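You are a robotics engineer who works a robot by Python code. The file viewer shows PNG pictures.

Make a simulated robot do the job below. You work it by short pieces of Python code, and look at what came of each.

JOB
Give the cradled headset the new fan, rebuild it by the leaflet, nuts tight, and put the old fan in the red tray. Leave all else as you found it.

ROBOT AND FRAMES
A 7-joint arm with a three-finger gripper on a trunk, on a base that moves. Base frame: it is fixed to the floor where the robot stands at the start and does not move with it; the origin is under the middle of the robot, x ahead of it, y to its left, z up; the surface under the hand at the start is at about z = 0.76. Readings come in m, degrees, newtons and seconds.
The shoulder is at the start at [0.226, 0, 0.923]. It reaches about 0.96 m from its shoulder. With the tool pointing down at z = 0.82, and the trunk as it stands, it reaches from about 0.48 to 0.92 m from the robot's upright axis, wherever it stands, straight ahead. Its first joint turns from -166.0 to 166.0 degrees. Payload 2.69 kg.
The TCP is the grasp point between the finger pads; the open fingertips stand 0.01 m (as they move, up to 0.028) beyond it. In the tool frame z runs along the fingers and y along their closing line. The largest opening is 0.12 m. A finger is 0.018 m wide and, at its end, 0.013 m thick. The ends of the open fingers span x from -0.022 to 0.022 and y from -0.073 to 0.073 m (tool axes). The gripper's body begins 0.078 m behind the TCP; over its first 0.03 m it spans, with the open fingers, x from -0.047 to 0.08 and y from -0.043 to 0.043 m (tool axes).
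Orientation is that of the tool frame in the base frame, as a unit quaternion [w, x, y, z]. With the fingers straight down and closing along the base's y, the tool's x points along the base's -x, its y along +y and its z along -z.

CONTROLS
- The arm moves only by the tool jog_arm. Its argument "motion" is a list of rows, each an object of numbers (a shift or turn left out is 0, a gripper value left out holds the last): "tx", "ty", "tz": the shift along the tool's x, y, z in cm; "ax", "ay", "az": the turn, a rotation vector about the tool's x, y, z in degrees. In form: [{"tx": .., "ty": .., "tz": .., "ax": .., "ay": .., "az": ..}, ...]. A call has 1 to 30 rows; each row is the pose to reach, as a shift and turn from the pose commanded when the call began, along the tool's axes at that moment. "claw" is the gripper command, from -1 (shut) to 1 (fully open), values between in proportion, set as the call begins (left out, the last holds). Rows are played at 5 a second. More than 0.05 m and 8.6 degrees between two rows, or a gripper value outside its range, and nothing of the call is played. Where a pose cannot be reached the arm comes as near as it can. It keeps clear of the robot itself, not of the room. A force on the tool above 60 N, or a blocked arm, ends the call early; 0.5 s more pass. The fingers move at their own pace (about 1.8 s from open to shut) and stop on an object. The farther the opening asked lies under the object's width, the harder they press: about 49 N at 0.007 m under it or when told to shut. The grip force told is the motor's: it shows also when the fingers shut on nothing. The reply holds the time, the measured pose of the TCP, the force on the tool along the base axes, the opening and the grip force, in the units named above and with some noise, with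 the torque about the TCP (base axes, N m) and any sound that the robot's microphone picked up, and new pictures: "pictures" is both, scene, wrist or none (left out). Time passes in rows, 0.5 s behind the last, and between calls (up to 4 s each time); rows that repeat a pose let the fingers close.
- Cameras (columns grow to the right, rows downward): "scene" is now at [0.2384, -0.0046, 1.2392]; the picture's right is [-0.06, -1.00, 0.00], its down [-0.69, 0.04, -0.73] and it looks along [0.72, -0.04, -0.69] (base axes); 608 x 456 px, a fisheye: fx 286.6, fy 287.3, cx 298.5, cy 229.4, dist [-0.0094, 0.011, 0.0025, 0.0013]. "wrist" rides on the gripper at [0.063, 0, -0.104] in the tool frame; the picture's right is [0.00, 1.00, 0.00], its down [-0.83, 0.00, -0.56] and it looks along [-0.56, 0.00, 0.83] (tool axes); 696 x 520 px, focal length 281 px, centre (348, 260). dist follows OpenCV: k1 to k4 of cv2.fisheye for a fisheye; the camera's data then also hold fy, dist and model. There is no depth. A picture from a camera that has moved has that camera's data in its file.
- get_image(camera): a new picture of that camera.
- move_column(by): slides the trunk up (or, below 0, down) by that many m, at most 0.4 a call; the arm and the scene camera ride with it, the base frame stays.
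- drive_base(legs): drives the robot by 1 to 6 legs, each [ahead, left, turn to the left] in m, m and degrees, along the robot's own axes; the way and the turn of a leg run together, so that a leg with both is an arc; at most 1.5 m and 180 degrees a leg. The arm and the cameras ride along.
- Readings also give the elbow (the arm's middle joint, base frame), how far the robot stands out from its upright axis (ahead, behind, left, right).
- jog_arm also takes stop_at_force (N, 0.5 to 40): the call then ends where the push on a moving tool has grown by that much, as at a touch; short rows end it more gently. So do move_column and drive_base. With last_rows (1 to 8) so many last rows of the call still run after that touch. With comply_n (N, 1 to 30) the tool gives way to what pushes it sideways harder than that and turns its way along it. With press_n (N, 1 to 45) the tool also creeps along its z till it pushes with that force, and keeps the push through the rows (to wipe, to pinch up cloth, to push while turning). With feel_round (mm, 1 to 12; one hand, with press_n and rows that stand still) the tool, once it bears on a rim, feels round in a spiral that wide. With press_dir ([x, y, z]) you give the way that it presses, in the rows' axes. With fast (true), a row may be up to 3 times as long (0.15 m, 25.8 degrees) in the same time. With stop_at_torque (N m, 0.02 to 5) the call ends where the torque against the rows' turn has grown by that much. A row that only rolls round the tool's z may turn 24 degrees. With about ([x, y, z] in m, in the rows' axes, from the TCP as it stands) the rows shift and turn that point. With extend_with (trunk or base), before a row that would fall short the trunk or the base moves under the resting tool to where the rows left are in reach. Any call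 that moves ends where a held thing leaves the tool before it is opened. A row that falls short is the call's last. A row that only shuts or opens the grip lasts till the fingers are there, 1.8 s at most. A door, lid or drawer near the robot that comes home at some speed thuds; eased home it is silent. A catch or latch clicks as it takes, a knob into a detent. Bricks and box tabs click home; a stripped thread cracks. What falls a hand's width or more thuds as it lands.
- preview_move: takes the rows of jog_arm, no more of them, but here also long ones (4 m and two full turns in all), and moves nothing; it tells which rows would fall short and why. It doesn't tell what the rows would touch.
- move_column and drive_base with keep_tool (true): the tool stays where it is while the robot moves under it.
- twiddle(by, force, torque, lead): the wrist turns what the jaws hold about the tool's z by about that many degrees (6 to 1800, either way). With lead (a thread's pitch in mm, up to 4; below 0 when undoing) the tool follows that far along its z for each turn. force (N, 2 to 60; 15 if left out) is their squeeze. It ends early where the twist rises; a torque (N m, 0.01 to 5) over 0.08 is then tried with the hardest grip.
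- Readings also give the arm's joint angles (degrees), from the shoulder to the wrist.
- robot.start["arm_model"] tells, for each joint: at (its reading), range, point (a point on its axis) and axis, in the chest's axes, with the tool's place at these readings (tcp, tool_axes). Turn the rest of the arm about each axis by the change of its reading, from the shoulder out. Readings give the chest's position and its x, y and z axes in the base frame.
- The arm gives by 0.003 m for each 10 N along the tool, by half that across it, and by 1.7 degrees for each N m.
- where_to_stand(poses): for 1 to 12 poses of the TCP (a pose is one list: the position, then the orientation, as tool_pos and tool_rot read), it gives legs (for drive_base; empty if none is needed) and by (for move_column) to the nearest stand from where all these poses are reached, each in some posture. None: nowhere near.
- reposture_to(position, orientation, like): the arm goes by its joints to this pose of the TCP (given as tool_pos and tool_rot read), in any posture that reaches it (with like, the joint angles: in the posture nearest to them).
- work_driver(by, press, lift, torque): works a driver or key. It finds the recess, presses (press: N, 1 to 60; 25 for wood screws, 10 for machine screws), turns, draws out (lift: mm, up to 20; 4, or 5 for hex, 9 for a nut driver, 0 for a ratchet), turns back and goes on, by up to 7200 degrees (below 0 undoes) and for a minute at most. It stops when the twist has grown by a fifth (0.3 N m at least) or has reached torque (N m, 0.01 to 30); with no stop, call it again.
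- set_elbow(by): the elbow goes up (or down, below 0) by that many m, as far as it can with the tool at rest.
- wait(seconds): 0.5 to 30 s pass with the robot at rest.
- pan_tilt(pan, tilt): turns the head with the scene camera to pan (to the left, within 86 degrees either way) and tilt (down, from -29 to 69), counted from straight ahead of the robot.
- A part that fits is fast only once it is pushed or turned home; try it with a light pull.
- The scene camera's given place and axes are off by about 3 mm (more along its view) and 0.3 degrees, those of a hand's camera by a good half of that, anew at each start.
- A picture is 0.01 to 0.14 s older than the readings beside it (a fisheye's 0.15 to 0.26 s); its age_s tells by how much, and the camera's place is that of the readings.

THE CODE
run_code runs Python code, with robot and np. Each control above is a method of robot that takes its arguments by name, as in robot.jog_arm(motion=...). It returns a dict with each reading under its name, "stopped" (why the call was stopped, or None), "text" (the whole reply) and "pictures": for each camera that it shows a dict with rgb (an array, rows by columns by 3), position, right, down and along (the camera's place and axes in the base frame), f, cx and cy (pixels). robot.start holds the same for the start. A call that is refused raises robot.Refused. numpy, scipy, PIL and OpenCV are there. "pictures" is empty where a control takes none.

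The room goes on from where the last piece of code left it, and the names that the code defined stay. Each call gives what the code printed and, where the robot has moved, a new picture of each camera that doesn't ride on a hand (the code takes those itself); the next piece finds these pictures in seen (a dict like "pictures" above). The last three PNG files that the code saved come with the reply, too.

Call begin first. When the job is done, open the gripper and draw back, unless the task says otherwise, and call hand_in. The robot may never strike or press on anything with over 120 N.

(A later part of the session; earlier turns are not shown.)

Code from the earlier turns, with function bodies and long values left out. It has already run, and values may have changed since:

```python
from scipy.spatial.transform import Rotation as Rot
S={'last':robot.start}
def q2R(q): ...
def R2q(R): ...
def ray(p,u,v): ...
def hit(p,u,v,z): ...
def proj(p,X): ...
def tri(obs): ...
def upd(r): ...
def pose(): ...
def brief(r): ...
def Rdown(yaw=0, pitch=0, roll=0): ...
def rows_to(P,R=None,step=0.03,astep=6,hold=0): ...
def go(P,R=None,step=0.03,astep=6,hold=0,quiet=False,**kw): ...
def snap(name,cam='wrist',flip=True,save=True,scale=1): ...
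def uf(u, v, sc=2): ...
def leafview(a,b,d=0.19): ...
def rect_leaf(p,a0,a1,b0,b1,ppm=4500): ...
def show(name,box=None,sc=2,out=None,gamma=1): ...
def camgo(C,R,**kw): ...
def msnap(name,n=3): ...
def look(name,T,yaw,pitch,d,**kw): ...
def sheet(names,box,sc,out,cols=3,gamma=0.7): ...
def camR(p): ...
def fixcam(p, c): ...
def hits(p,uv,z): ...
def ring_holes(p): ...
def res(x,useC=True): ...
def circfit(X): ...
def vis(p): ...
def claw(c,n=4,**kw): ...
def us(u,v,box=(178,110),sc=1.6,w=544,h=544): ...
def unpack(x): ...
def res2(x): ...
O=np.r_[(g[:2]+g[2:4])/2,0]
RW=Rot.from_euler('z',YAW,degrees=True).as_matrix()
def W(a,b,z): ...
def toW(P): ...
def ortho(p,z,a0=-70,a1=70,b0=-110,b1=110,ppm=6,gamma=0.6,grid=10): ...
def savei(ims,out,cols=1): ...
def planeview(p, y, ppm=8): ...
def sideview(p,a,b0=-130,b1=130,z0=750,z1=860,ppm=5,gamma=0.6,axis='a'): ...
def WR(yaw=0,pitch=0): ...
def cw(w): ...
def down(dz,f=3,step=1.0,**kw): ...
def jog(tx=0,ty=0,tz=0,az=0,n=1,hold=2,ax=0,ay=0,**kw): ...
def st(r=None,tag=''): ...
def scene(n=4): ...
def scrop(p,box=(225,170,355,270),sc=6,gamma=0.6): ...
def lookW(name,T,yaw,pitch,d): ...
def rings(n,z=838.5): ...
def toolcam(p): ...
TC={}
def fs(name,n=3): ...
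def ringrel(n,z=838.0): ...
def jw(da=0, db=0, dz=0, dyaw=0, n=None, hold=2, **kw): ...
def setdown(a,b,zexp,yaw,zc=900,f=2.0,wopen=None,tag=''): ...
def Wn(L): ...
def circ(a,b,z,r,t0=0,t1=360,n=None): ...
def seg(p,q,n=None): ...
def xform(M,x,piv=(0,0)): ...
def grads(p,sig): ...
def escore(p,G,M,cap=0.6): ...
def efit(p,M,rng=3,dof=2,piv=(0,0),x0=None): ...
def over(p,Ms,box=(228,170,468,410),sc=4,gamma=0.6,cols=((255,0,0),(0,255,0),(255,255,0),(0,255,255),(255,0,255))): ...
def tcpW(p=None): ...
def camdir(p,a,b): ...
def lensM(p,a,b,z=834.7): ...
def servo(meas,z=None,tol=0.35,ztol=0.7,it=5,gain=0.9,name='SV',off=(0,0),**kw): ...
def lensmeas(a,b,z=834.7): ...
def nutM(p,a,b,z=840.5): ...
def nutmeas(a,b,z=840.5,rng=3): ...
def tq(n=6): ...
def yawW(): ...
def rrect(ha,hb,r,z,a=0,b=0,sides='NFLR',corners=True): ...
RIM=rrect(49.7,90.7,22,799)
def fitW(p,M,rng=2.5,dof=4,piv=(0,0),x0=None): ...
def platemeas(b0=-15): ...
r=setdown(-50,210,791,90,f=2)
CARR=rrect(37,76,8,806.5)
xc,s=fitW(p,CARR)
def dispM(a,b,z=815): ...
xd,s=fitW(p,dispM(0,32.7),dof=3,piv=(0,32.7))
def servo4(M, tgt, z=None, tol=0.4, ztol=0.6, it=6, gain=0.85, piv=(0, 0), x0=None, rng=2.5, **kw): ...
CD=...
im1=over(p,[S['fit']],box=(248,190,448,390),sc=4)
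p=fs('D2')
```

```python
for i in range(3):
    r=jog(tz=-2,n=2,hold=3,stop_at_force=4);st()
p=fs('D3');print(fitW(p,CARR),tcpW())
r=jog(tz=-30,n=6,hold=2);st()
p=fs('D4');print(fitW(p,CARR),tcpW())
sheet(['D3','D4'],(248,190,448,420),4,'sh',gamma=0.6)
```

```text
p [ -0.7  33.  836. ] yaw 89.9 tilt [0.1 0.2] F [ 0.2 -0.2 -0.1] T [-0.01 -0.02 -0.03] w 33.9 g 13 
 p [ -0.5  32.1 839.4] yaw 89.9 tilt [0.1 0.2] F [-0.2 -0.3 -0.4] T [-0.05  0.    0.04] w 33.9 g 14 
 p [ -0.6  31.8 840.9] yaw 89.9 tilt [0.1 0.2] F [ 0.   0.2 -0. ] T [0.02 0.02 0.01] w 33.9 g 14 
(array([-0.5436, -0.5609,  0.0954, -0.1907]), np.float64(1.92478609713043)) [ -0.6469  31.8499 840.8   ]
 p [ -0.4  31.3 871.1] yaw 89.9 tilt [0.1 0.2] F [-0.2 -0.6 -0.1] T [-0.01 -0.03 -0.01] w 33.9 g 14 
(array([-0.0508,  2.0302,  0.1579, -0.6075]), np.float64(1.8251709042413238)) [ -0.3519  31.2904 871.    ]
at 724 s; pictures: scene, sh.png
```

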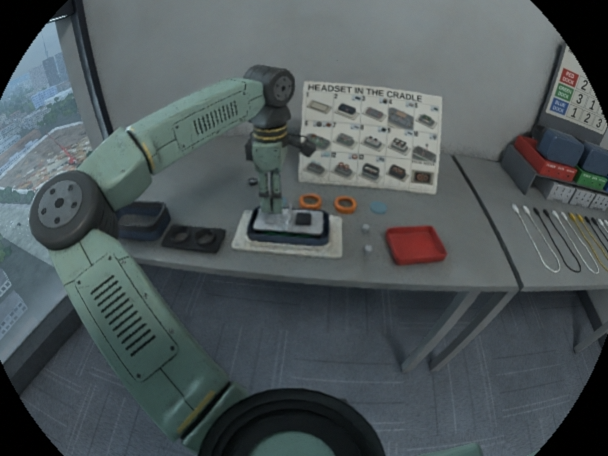

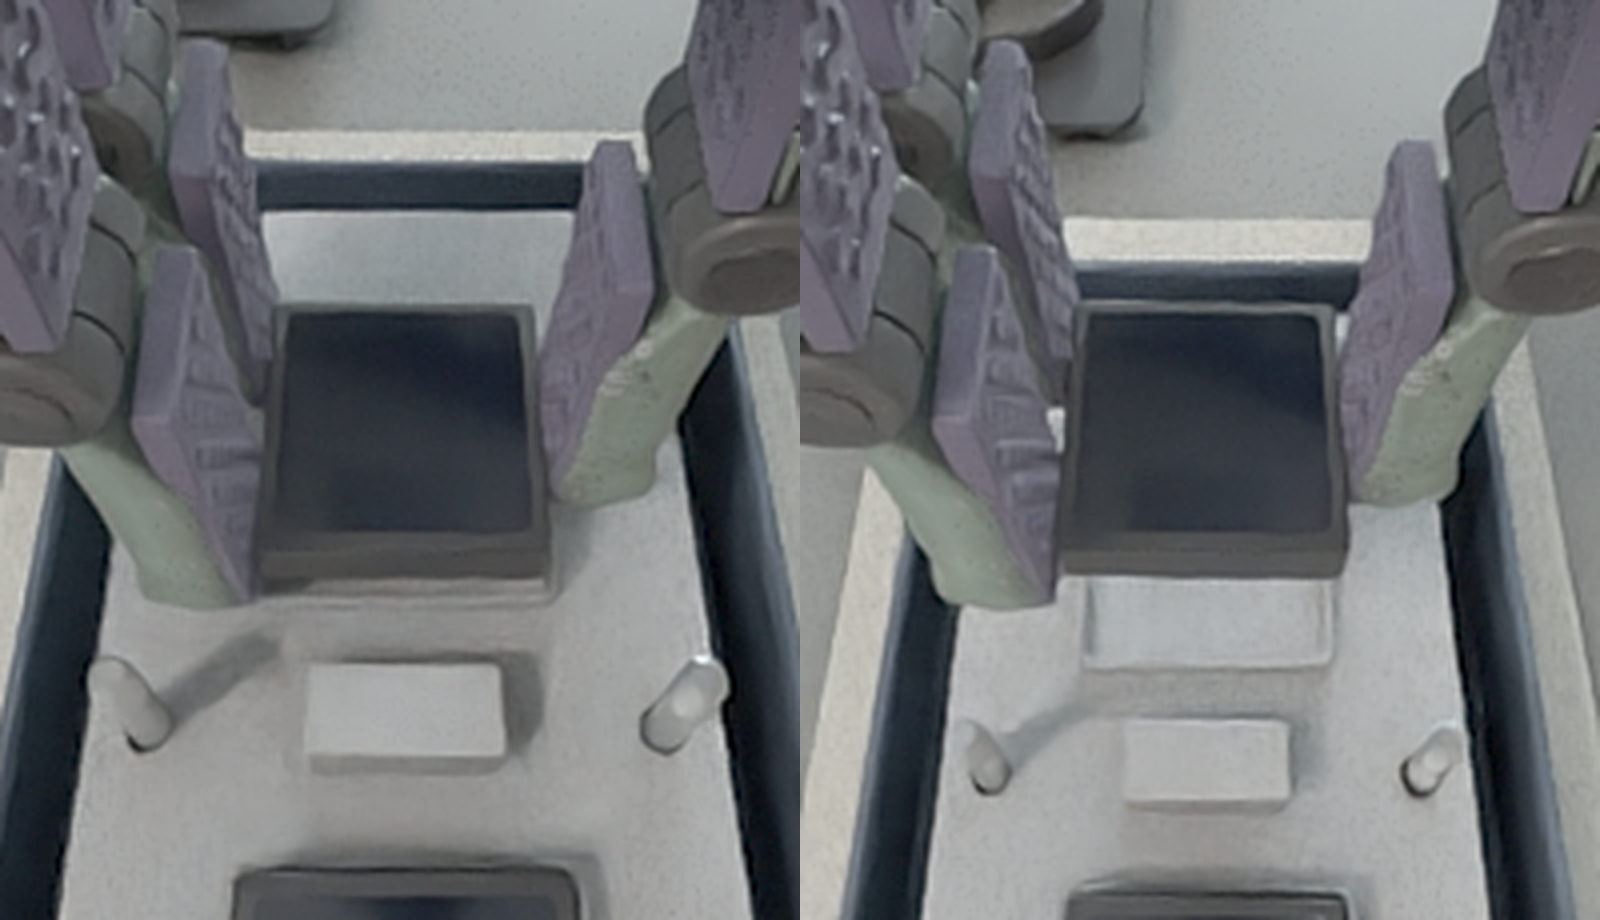

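```python
jog(tz=-25,n=3,hold=0)
r=setdown(115,-300,791,90,f=1.8)
DL_AT=tcpW()
assert r['stopped']
claw(cw(46),5);st();fs('D5')
jog(tz=-100,n=7,hold=0)
go(W(0,-32.7,885),WR(90),quiet=True)
go(W(0,-32.7,850),WR(90),quiet=True,hold=2);st()
CD2=np.r_[CARR,rrect(17.2,17.2,.5,815,0,-32.7,sides='NFL',corners=False)]
p=servo4(CD2,(0,-32.7),835.8,stop_at_force=4,rng=3)
im1=over(p,[S['fit']],box=(228,130,468,420),sc=3)
claw(cw(32),6);st();DISP_GRIP2=S['zt']
p=fs('D6')
savei([over(TC['D5'],[],box=(228,130,468,420),sc=2),im1,over(p,[],box=(228,130,468,420),sc=2)],'o',3)
```

```text
p [ 113.9 -299.2  792.4] yaw 90.0 tilt [-0.1  0.1] F [ 0.2 -0.9 -0.4] T [-0.02 -0.01  0.05] w 33.9 g 13 stopped in row 12: the force on the tool changed by as much as was asked; the commanded pose now lies on the row's line, as far along as the tool got
 p [ 113.9 -299.3  792.4] yaw 90.0 tilt [-0.1  0.1] F [-0.  -0.   0.1] T [-0.04 -0.02  0.03] w 45.6 g 0 
 p [ -0.3 -33.3 849.9] yaw 90.0 tilt [-0.1  0.1] F [ 0.1 -0.1 -0.2] T [0.03 0.01 0.04] w 45.6 g 0 
  rel [ 0.56 -0.24] zt 850.5 yawfit 0.17 s 2.49 F [ 0.3  0.1 -0.1]
  rel [-0.67  0.79] zt 837.7 yawfit 0.11 s 2.43 F [0.1 0.1 0.2]
  rel [-0.54 -0.14] zt 836.9 yawfit 0.07 s 2.37 F [-0.  -0.1  0.1]
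  rel [0.52 0.11] zt 835.9 yawfit 0.12 s 2.40 F [ 0.  -0.3 -0.1]
  rel [-0.58 -0.3 ] zt 835.6 yawfit 0.09 s 2.41 F [-0.1 -0.3 -0.5]
  rel [0.54 0.11] zt 835.9 yawfit 0.11 s 2.41 F [0.3 0.1 0.3]
 p [ -1.1 -31.6 835.4] yaw 90.0 tilt [-0.1  0.1] F [-0.1 -0.1 -0.1] T [ 0.   -0.01 -0.02] w 33.9 g 10
at 750 s; pictures: scene
```

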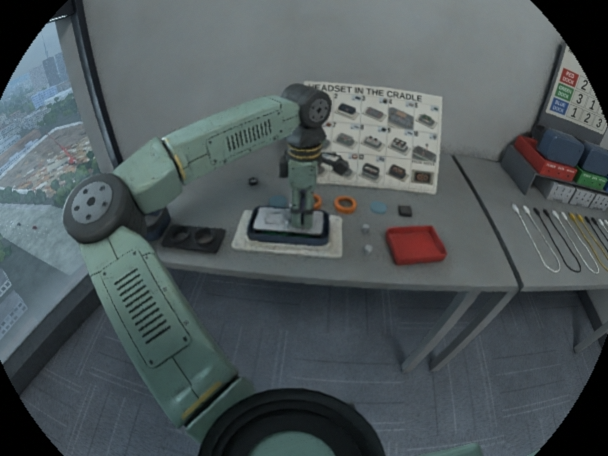

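```python
r=jog(tz=-7,n=6,hold=2,stop_at_force=4);st()
r=jog(tz=-55,n=6,hold=1);st()
r=setdown(115,-375,792,90,f=1.8)
DR_AT=tcpW()
assert r['stopped']
claw(cw(46),5);st();fs('D7')
jog(tz=-100,n=7,hold=0)
go(W(0,-100,900),WR(90),quiet=True,claw=1)
lookW('X1',W(0,0,810),90,0,0.16)
go(W(-20,0,890),WR(45),quiet=True)
lookW('X2',W(0,0,810),0,0,0.16)
ims=[]
for n in ('X1','X2'):
    x,s=fitW(TC[n],CARR,rng=3);print(x,s)
    q=dict(TC[n]);q['position']=q['position']-RW@np.array([x[0],x[1],x[3]])/1000
    ims.append(ortho(q,809,-42,42,-62,62,ppm=7.5,gamma=1.2))
savei(ims,'o',2)
sheet(['D5','D7'],(228,130,468,420),2.5,'sh',gamma=0.6)
```

```text
p [  0.3 -33.3 843.4] yaw 90.0 tilt [-0.1  0.1] F [ 0.   0.4 -0.1] T [ 0.   -0.03 -0.02] w 33.9 g 10 
 p [ -1.2 -34.9 897.3] yaw 90.0 tilt [-0.1  0.1] F [ 0.2 -0.3 -0.7] T [-0.03 -0.    0.  ] w 33.9 g 10 
 p [ 116.9 -374.6  791.6] yaw 90.0 tilt [ 0.2 -0.1] F [-0.1 -0.1  0.5] T [0.05 0.01 0.02] w 33.9 g 10 stopped in row 16: the force on the tool changed by as much as was asked; the commanded pose now lies on the row's line, as far along as the tool got
 p [ 116.9 -374.6  791.6] yaw 90.0 tilt [ 0.2 -0.1] F [ 0.  -0.1  0.3] T [0.02 0.01 0.  ] w 45.6 g 0 
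[ 0.2269 -1.0435 -0.2832  0.7485] 3.368551092616077
[ 0.7479 -1.8549 -0.2042 -1.0677] 2.714445956453657
at 774 s; pictures: scene, o.png, sh.png
```

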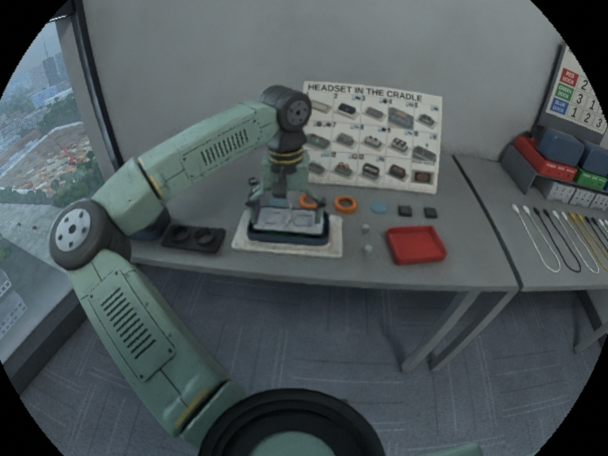

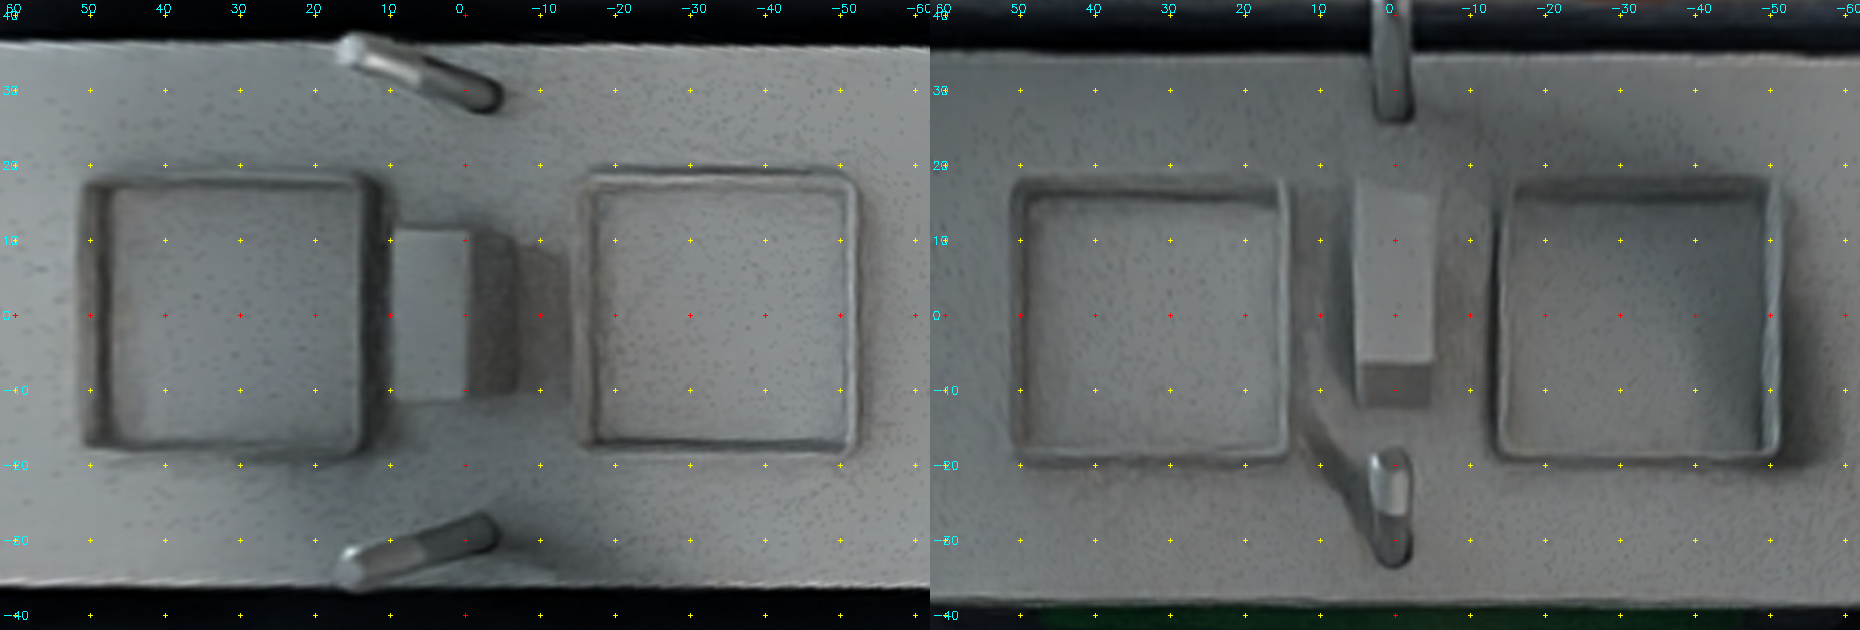

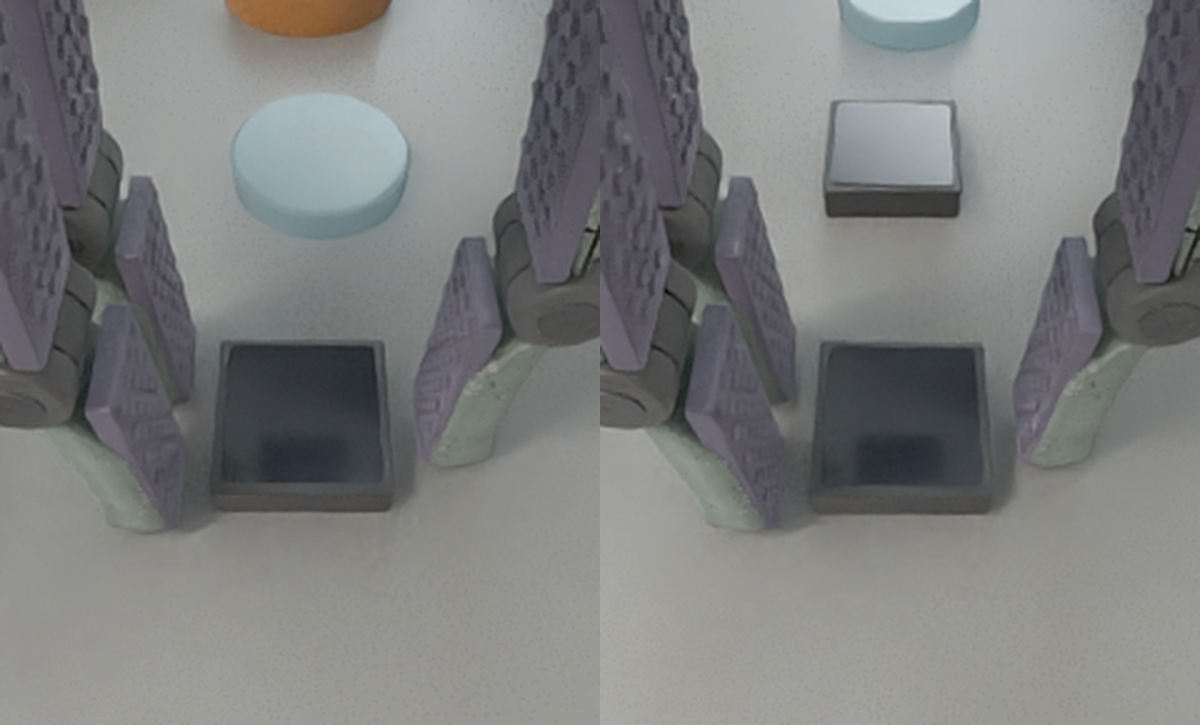

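```python
go(W(0,0,890),WR(90),quiet=True,claw=cw(22))
go(W(0,0,880),WR(180),quiet=True)
go(W(0,0,856),WR(180),quiet=True,hold=2);st()
CARR180=rrect(37,76,8,806.5,sides='NLR')
CARR180=np.r_[CARR180,seg((37,-68,805.5),(37,68,805.5))]
p=servo4(CARR180,(0,0),836.0,stop_at_force=4,rng=3,tol=0.55,it=5)
im1=over(p,[S['fit']],box=(128,150,568,450),sc=2.2)
claw(cw(6.5),6);st();CARR_GRIP=S['zt']
p=fs('X3');xc,s=fitW(p,CARR180);xr,s2=fitW(p,RIM);print(xc,xr)
savei([im1,over(p,[xform(CARR180,xc),xform(RIM,xr)],box=(128,150,568,450),sc=2.2)],'o',2)
```

```text
p [ -0.    0.5 856. ] yaw -179.8 tilt [0. 0.] F [ 0.2  0.1 -0.6] T [-0.01  0.01  0.02] w 22.0 g 0 
  rel [-1.51 -1.37] zt 857.9 yawfit -0.17 s 2.75 F [ 0.4 -0.3  0. ]
  rel [0.17 0.46] zt 837.1 yawfit -0.18 s 2.69 F [ 0.1  0.2 -0.3]
  rel [-0.32 -0.32] zt 836.2 yawfit -0.24 s 2.70 F [ 0.3 -0.4 -0.1]
 p [  0.3  -0.5 834.8] yaw -179.9 tilt [-0.   0.1] F [-0.  -0.2  0.2] T [ 0.04 -0.    0.03] w 10.1 g 29 
[-0.0326 -0.3211 -0.0624 -1.1979] [ 1.8742 -0.2083 -0.1908  0.9433]
at 788 s; pictures: scene, o.png
```

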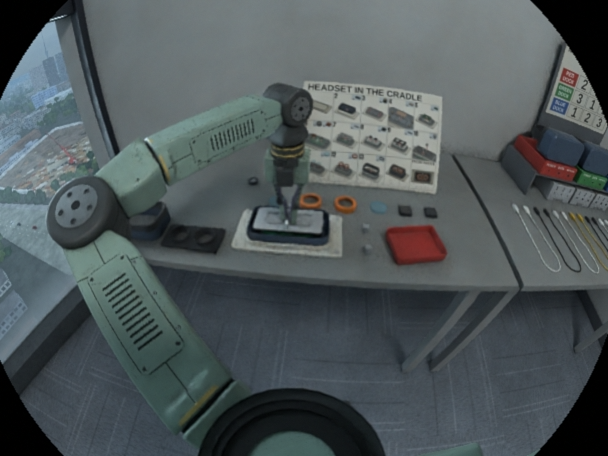

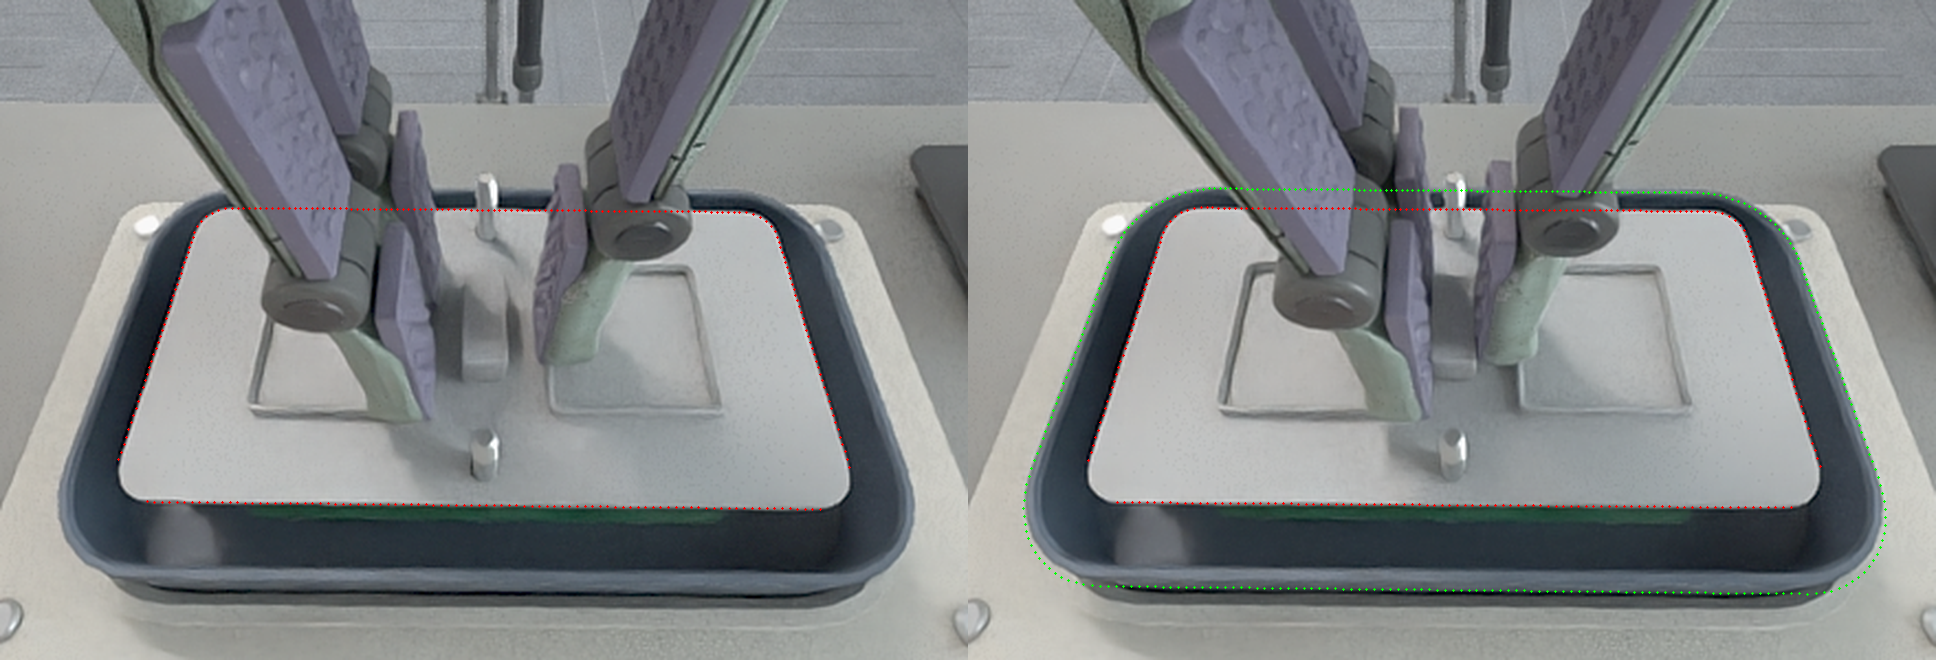

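```python
RIM180=np.r_[rrect(49.7,90.7,22,799,sides='NLR'),seg((47,-66,799),(47,66,799))]
def both(p,M1,M2,dz):
    x1,s1=efit(p,M1,rng=2.5,dof=4,x0=[0,0,0,dz]);x2,s2=efit(p,M2,rng=2.5,dof=4);return x1,x2,s1,s2
print(both(TC['X3'],CARR180,RIM180,0))
z0=tcpW()[2]
for i in range(7):
    r=jog(tz=-4,n=4,hold=2,stop_at_force=5);st();p=fs(f'X4{i}')
    x1,x2,s1,s2=both(p,CARR180,RIM180,tcpW()[2]-835.5);print('   ',x1,x2,(x1-x2).round(2),round(s1,2),round(s2,2))
    if r['stopped']: break
savei([over(TC['X44'],[],box=(128,150,568,450),sc=2.2),over(p,[xform(CARR180,x1),xform(RIM180,x2)],box=(128,150,568,450),sc=2.2)],'o',2)
```

```text
(array([-0.0326, -0.3211, -0.0624, -1.1979]), array([ 1.0371,  0.5076, -0.1396,  0.2265]), np.float64(2.7163286476073516), np.float64(2.1152136010700278))
 p [ -0.5  -1.1 838.9] yaw -179.8 tilt [-0.   0.1] F [ 0.2  0.5 -0.2] T [0.03 0.   0.  ] w 10.1 g 29 
    [-0.8469 -1.0241  0.0288  2.7438] [ 0.1737 -0.3476 -0.0128 -0.4436] [-1.02 -0.68  0.04  3.19] 2.67 2.15
 p [ -1.4  -0.7 844.9] yaw -179.9 tilt [-0.   0.1] F [-0.   0.5 -0.3] T [ 0.03 -0.01  0.  ] w 10.1 g 29 
    [-1.6932 -0.5579 -0.0094  8.6885] [-0.6822  0.1475 -0.0485  1.4206] [-1.01 -0.71  0.04  7.27] 2.49 2.05
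 p [ -1.3  -0.6 847.1] yaw -179.9 tilt [-0.   0.1] F [0.2 0.  0.4] T [-0.05  0.    0.  ] w 10.1 g 29 
    [-1.5845 -0.5312 -0.0065 10.8348] [-0.3925 -0.3201 -0.0836  0.9392] [-1.19 -0.21  0.08  9.9 ] 2.37 1.82
 p [  0.1  -1.1 851.1] yaw -179.9 tilt [-0.   0.1] F [-0.   0.1 -0.9] T [-0.02  0.01 -0.01] w 10.1 g 29 
    [ 0.1423 -1.9954 -0.0281 16.2117] [ 0.9014 -0.7595 -0.0476  0.87  ] [-0.76 -1.24  0.02 15.34] 2.19 1.78
 p [  0.8  -0.8 856.5] yaw -179.9 tilt [-0.   0.1] F [-0.5  0.3 -0.4] T [-0.02  0.03 -0.04] w 10.1 g 29 
    [ 0.7177 -0.92   -0.0227 20.9859] [ 0.5242 -0.8787 -0.37    0.8275] [ 0.19 -0.04  0.35 20.16] 1.97 1.26
 p [ -0.3   0.1 859.7] yaw -179.9 tilt [-0.   0.1] F [-0.   0.1 -0.5] T [0.   0.   0.03] w 10.1 g 29 
    [-0.5288  0.2161  0.0744 23.4421] [0.4347 3.0704 0.074  0.2755] [-0.96 -2.85  0.   23.17] 1.81 1.05
 p [ -0.3  -0.7 863.7] yaw -179.9 tilt [0. 0.] F [ 0.4 -0.3 -0.3] T [ 0.02 -0.04  0.01] w 10.1 g 29 
    [-0.6097 -0.614   0.1824 27.4086] [0.3979 1.4512 0.221  0.6207] [-1.01 -2.07 -0.04 26.79] 1.83 0.94
at 801 s; pictures: scene, o.png
```

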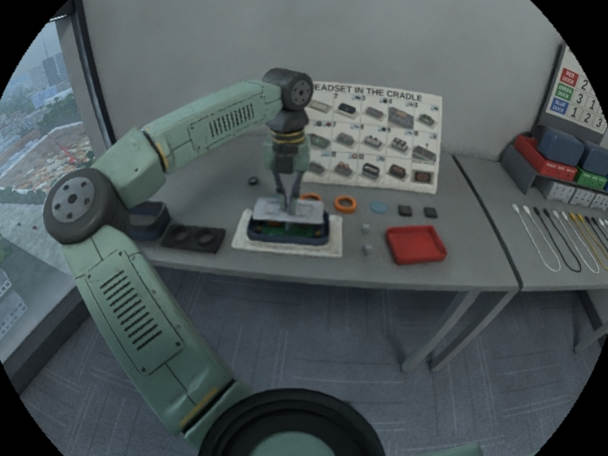

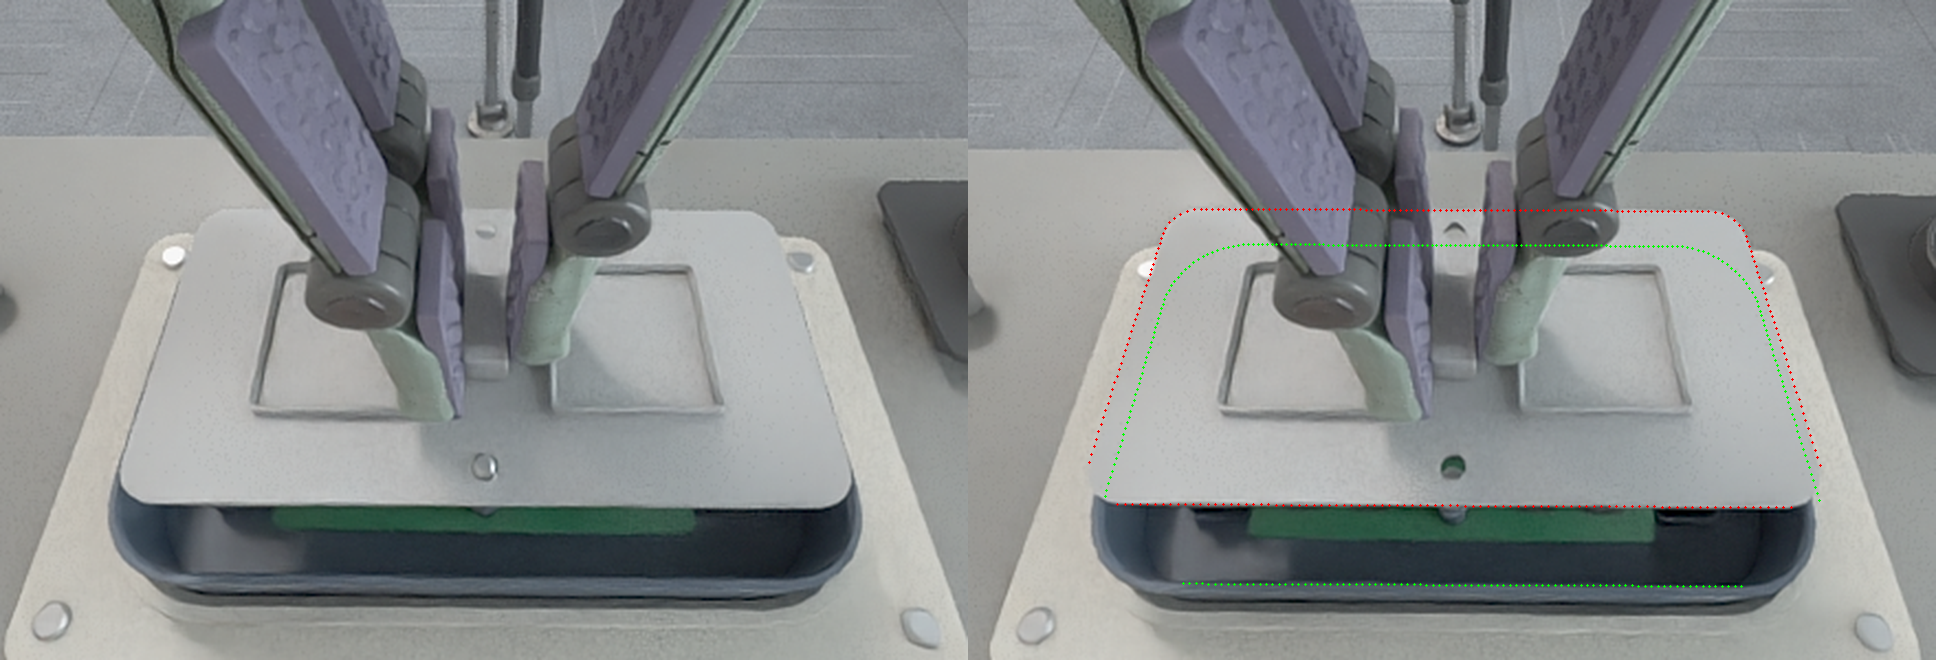

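```python
jog(tz=-35,n=4,hold=0)
r=setdown(60,225,794,180,f=2)
CARR_AT=tcpW()
assert r['stopped']
claw(cw(22),5);st();fs('X5')
jog(tz=-105,n=7,hold=0)
go(W(30,0,900),WR(180),quiet=True,claw=1)
lookW('Y1',W(0,0,795),180,0,0.18)
lookW('Y2',W(0,0,795),135,0,0.18)
lookW('Y3',W(0,0,795),90,0,0.18)
lookW('Y4',W(0,0,795),45,0,0.18)
lookW('Y5',W(0,0,795),0,0,0.18)
sheet(['Y1','Y3','Y4','Y5'],(188,150,508,420),2.9,'sh',cols=2,gamma=0.55)
savei([ortho(TC[n],z,-50,50,-85,85,ppm=5,gamma=0.5) for z in (787,797) for n in ('Y1','Y5')],'o2',2)
```

```text
p [ 58.4 223.3 794.8] yaw -179.9 tilt [-0.   0.2] F [0.8 0.1 0.7] T [-0.01  0.04 -0.02] w 10.1 g 29 stopped in row 16: the force on the tool changed by as much as was asked; the commanded pose now lies on the row's line, as far along as the tool got
 p [ 58.4 223.3 794.9] yaw -179.9 tilt [-0.   0.2] F [ 0.1 -0.1  0.3] T [ 0.02  0.01 -0.01] w 22.1 g 0
at 828 s; pictures: scene, sh.png, o2.png
```

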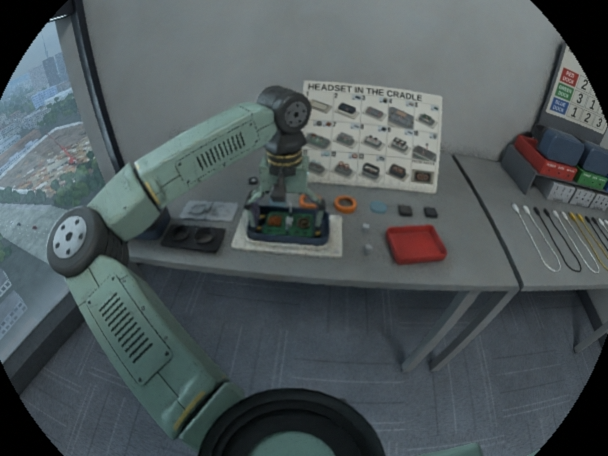

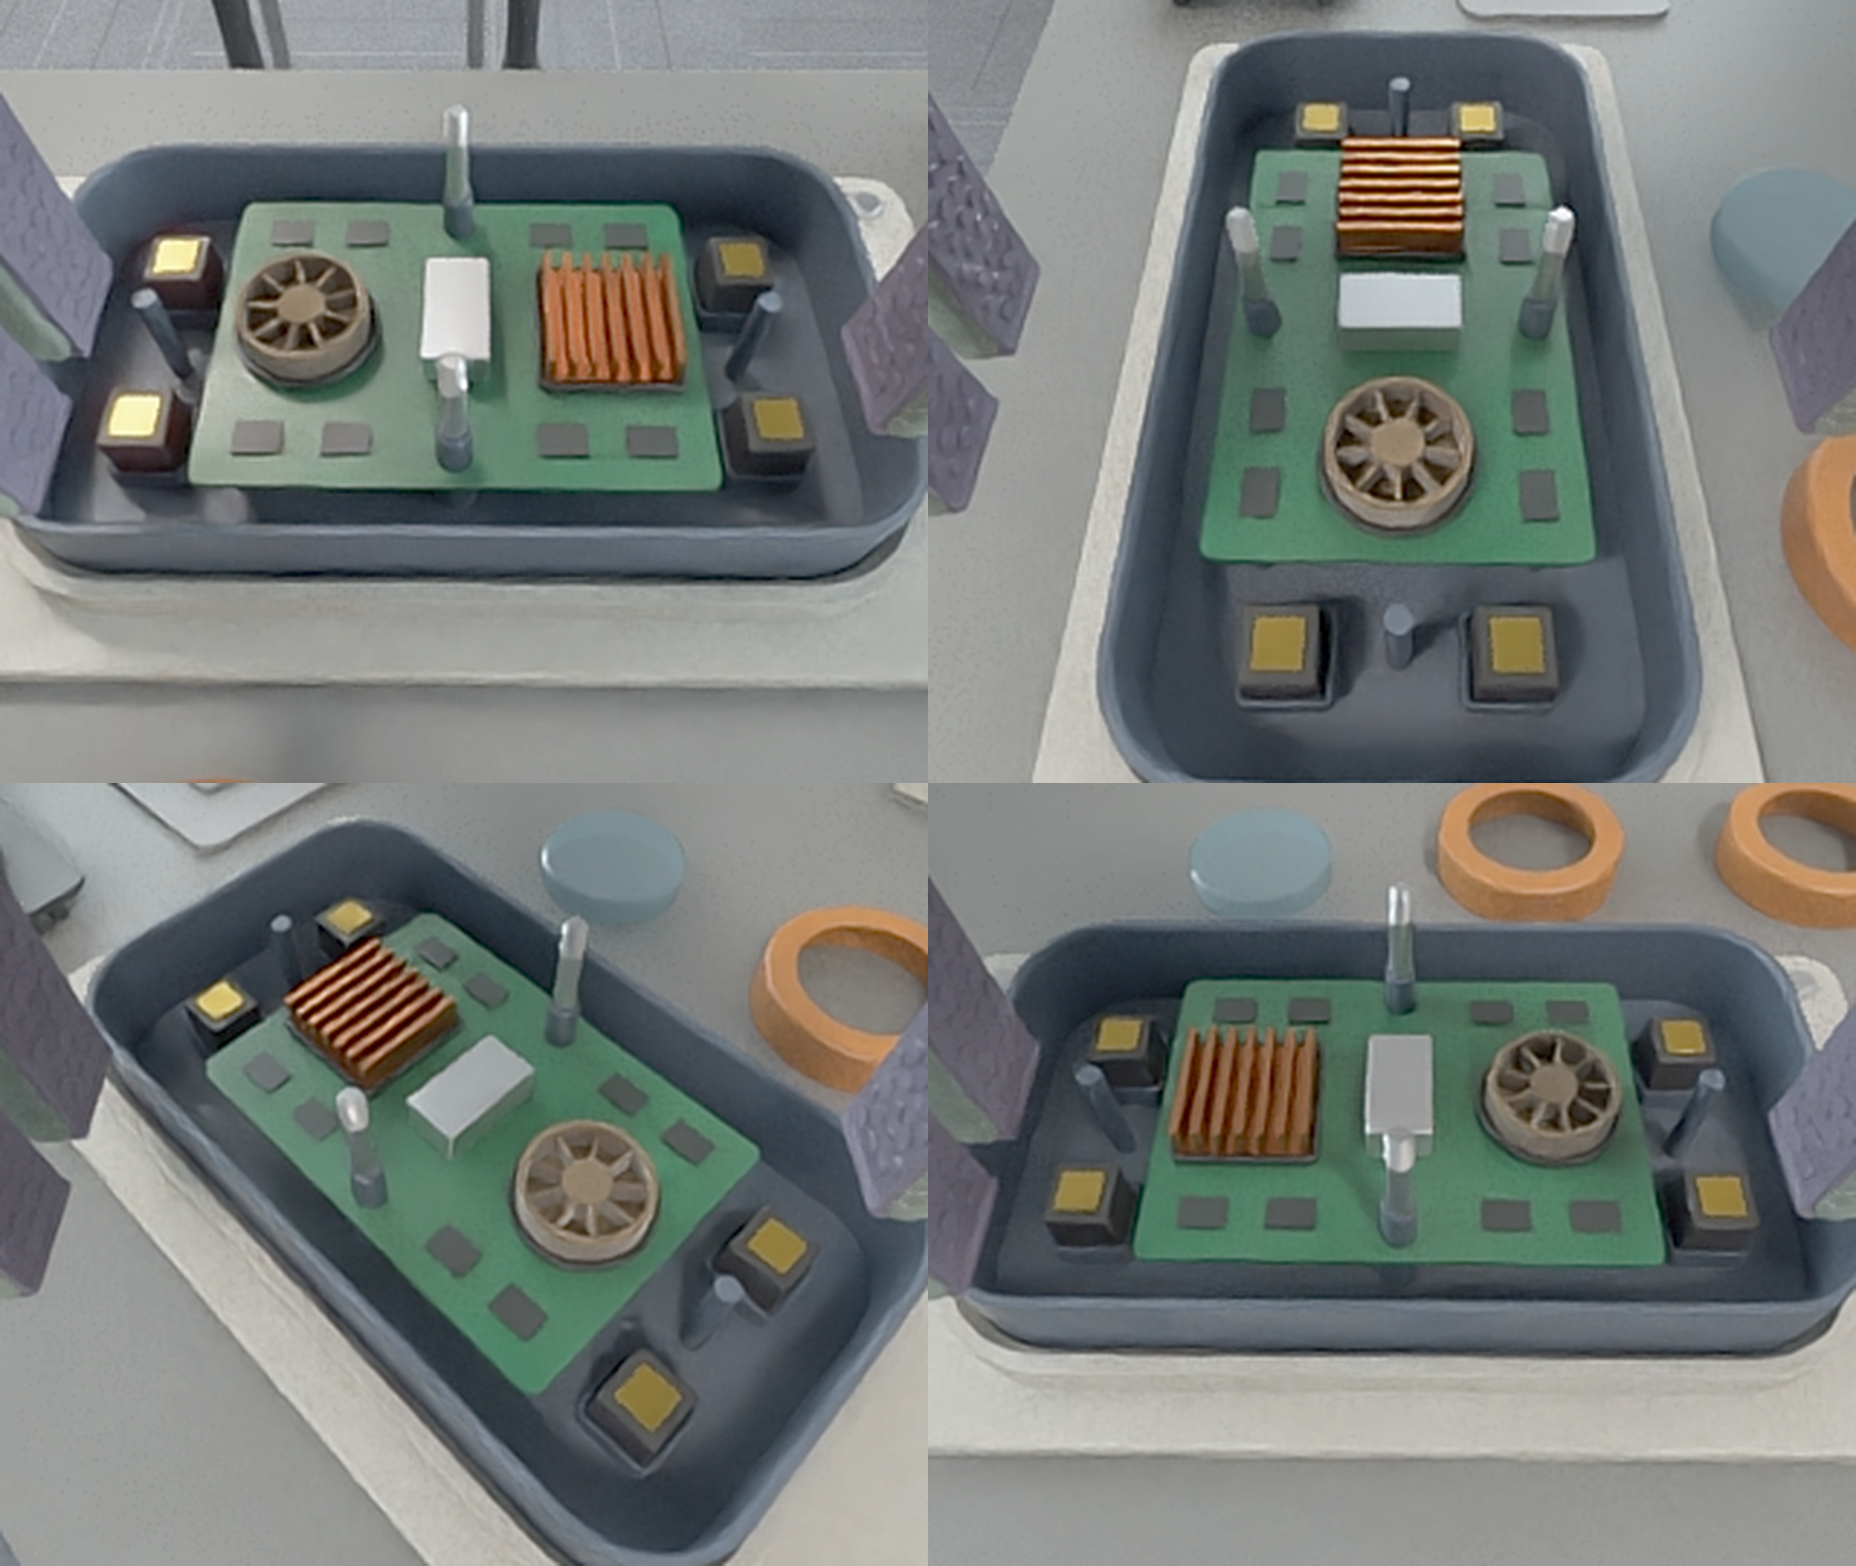

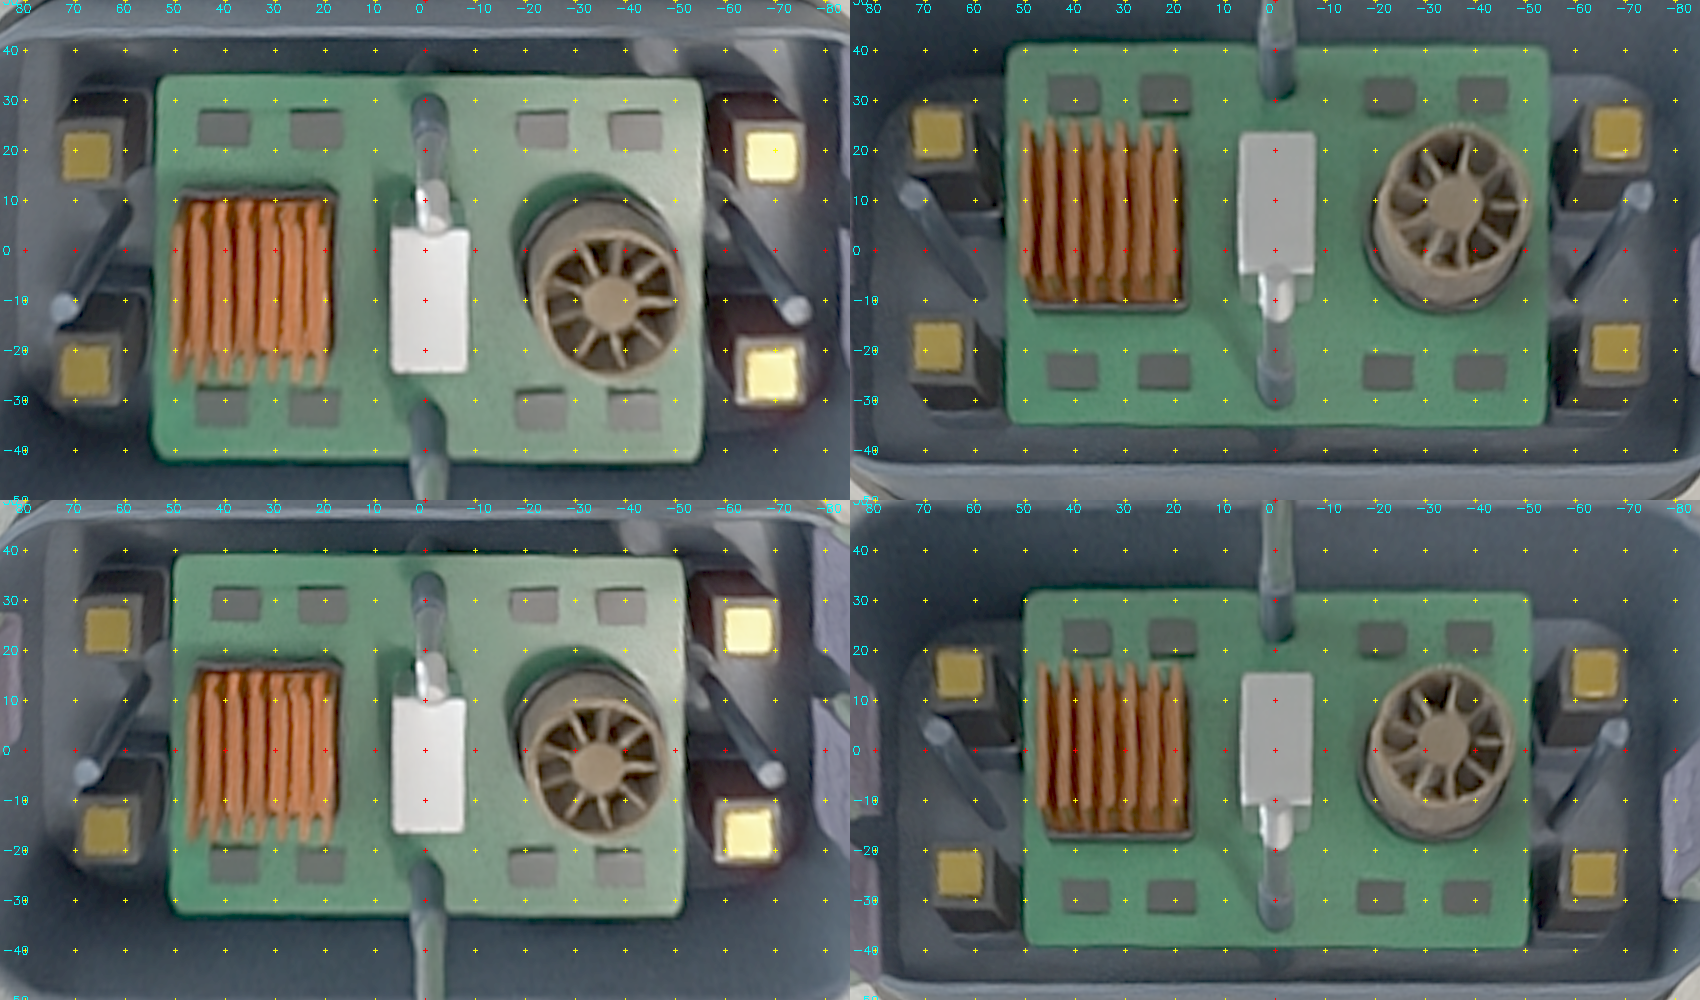

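```python
def shifted(p,x):
    # camera moved so that the fitted model lies at its nominal place
    q=dict(p);Rz=Rot.from_euler('z',-x[2],degrees=True).as_matrix()
    q['position']=O+Rz@(p['position']-O-RW@np.array([x[0],x[1],x[3]])/1000)
    for k in ('right','down','along'): q[k]=Rz@p[k]
    return q
Ys=['Y1','Y2','Y3','Y4','Y5']
for hb,ha in ((52.5,37),(52,36.5)):
    for n in Ys: print(hb,n,*fitW(TC[n],rrect(ha,hb,3,791.5),rng=3))
BOARD=rrect(36.7,52.3,3,791.5)
SH={n:shifted(TC[n],fitW(TC[n],BOARD,rng=3)[0]) for n in Ys}
savei([ortho(SH[n],z,-22,22,-55,-11,ppm=8,gamma=0.5,grid=5) for z in (800.5,794) for n in Ys],'o2',5)
```

```text
52.5 Y1 [ 0.2469 -0.6364 -0.4267  1.242 ] 2.7962965506889836
52.5 Y2 [ 0.7685  0.6605 -0.2048  1.6744] 2.453362144728909
52.5 Y3 [ 1.3815 -0.0111 -0.3667  0.7574] 2.208564408513421
52.5 Y4 [ 1.4187 -1.2466 -0.4069  0.8374] 2.1519833063014415
52.5 Y5 [ 0.4761 -0.3633 -0.1864 -0.5285] 2.2774456531573706
52 Y1 [ 1.3429 -0.595  -0.4045  2.8609] 2.8041949345486805
52 Y2 [ 1.0579 -0.3705 -0.1288  1.9958] 2.17153719872358
52 Y3 [ 1.3939 -1.0548 -0.3759  2.3575] 2.2315338170261008
52 Y4 [-0.0608 -1.9108 -0.3421  4.1708] 2.467050615198119
52 Y5 [-0.6928 -0.3521 -0.171   1.139 ] 2.290852379042927
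at 828 s; pictures: o2.png
```

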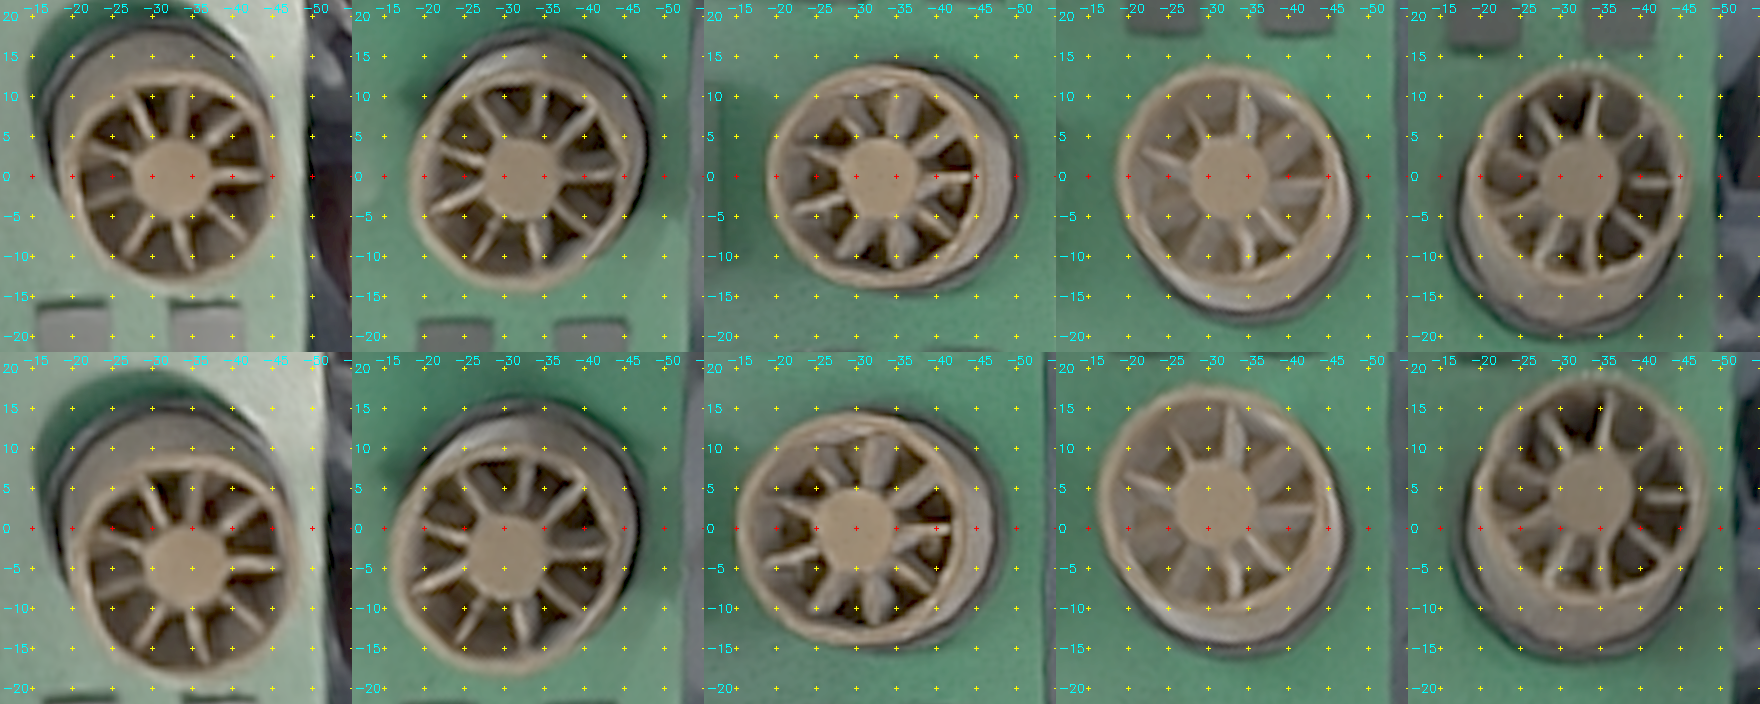

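```python
BOARD=rrect(36.7,52.3,3,792.3)
FANM=np.r_[circ(0,-32.5,801.7,13.4,-20,200),circ(0,-32.5,801.7,5.0)]
BF=np.r_[BOARD,FANM,FANM]
go(W(-20,-20,885),WR(45),quiet=True,claw=cw(37))
go(W(0,-32.5,870),WR(90),quiet=True)
go(W(0,-32.5,842),WR(90),quiet=True,hold=2);st()
p=servo4(BF,(0,-32.5),None,tol=0.6,it=3,rng=3)
p=servo4(BF,(0,-32.5),822,stop_at_force=4,tol=0.55,it=4);st()
im1=over(p,[S['fit']],box=(228,150,468,390),sc=4)
FAN_GRIP=S['zt']
claw(cw(24.5),6);st()
p=fs('Z1')
savei([im1,over(p,[],box=(228,150,468,390),sc=4)],'o',2)
```

```text
p [  0.9 -33.  843.1] yaw 90.0 tilt [0. 0.] F [ 0.1  0.2 -0.7] T [ 0.01 -0.01  0.04] w 36.8 g 0 
  rel [-0.19 -0.56] zt 841.9 yawfit -0.04 s 1.79 F [-0.2 -0.1  0.2]
  rel [-0.18 -0.54] zt 842.0 yawfit 0.06 s 1.78 F [0.1 0.  0.3]
  rel [0.   0.58] zt 822.6 yawfit -0.34 s 1.85 F [-0.  -0.1  0. ]
  rel [ 0.11 -0.22] zt 822.7 yawfit -0.31 s 1.89 F [ 0.   0.4 -0.1]
  rel [ 0.1 -0.2] zt 822.8 yawfit -0.33 s 1.90 F [-0.   0.1  0.5]
 p [  0.3 -32.8 823.6] yaw 89.9 tilt [-0.1 -0.1] F [-0.1  0.1  0.5] T [-0.04  0.   -0.01] w 36.8 g 0 
 p [  1.8 -34.4 824.2] yaw 90.0 tilt [ 0.4 -0. ] F [0.  0.1 0. ] T [0.   0.   0.02] w 26.7 g 13
at 841 s; pictures: scene, o.png
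```

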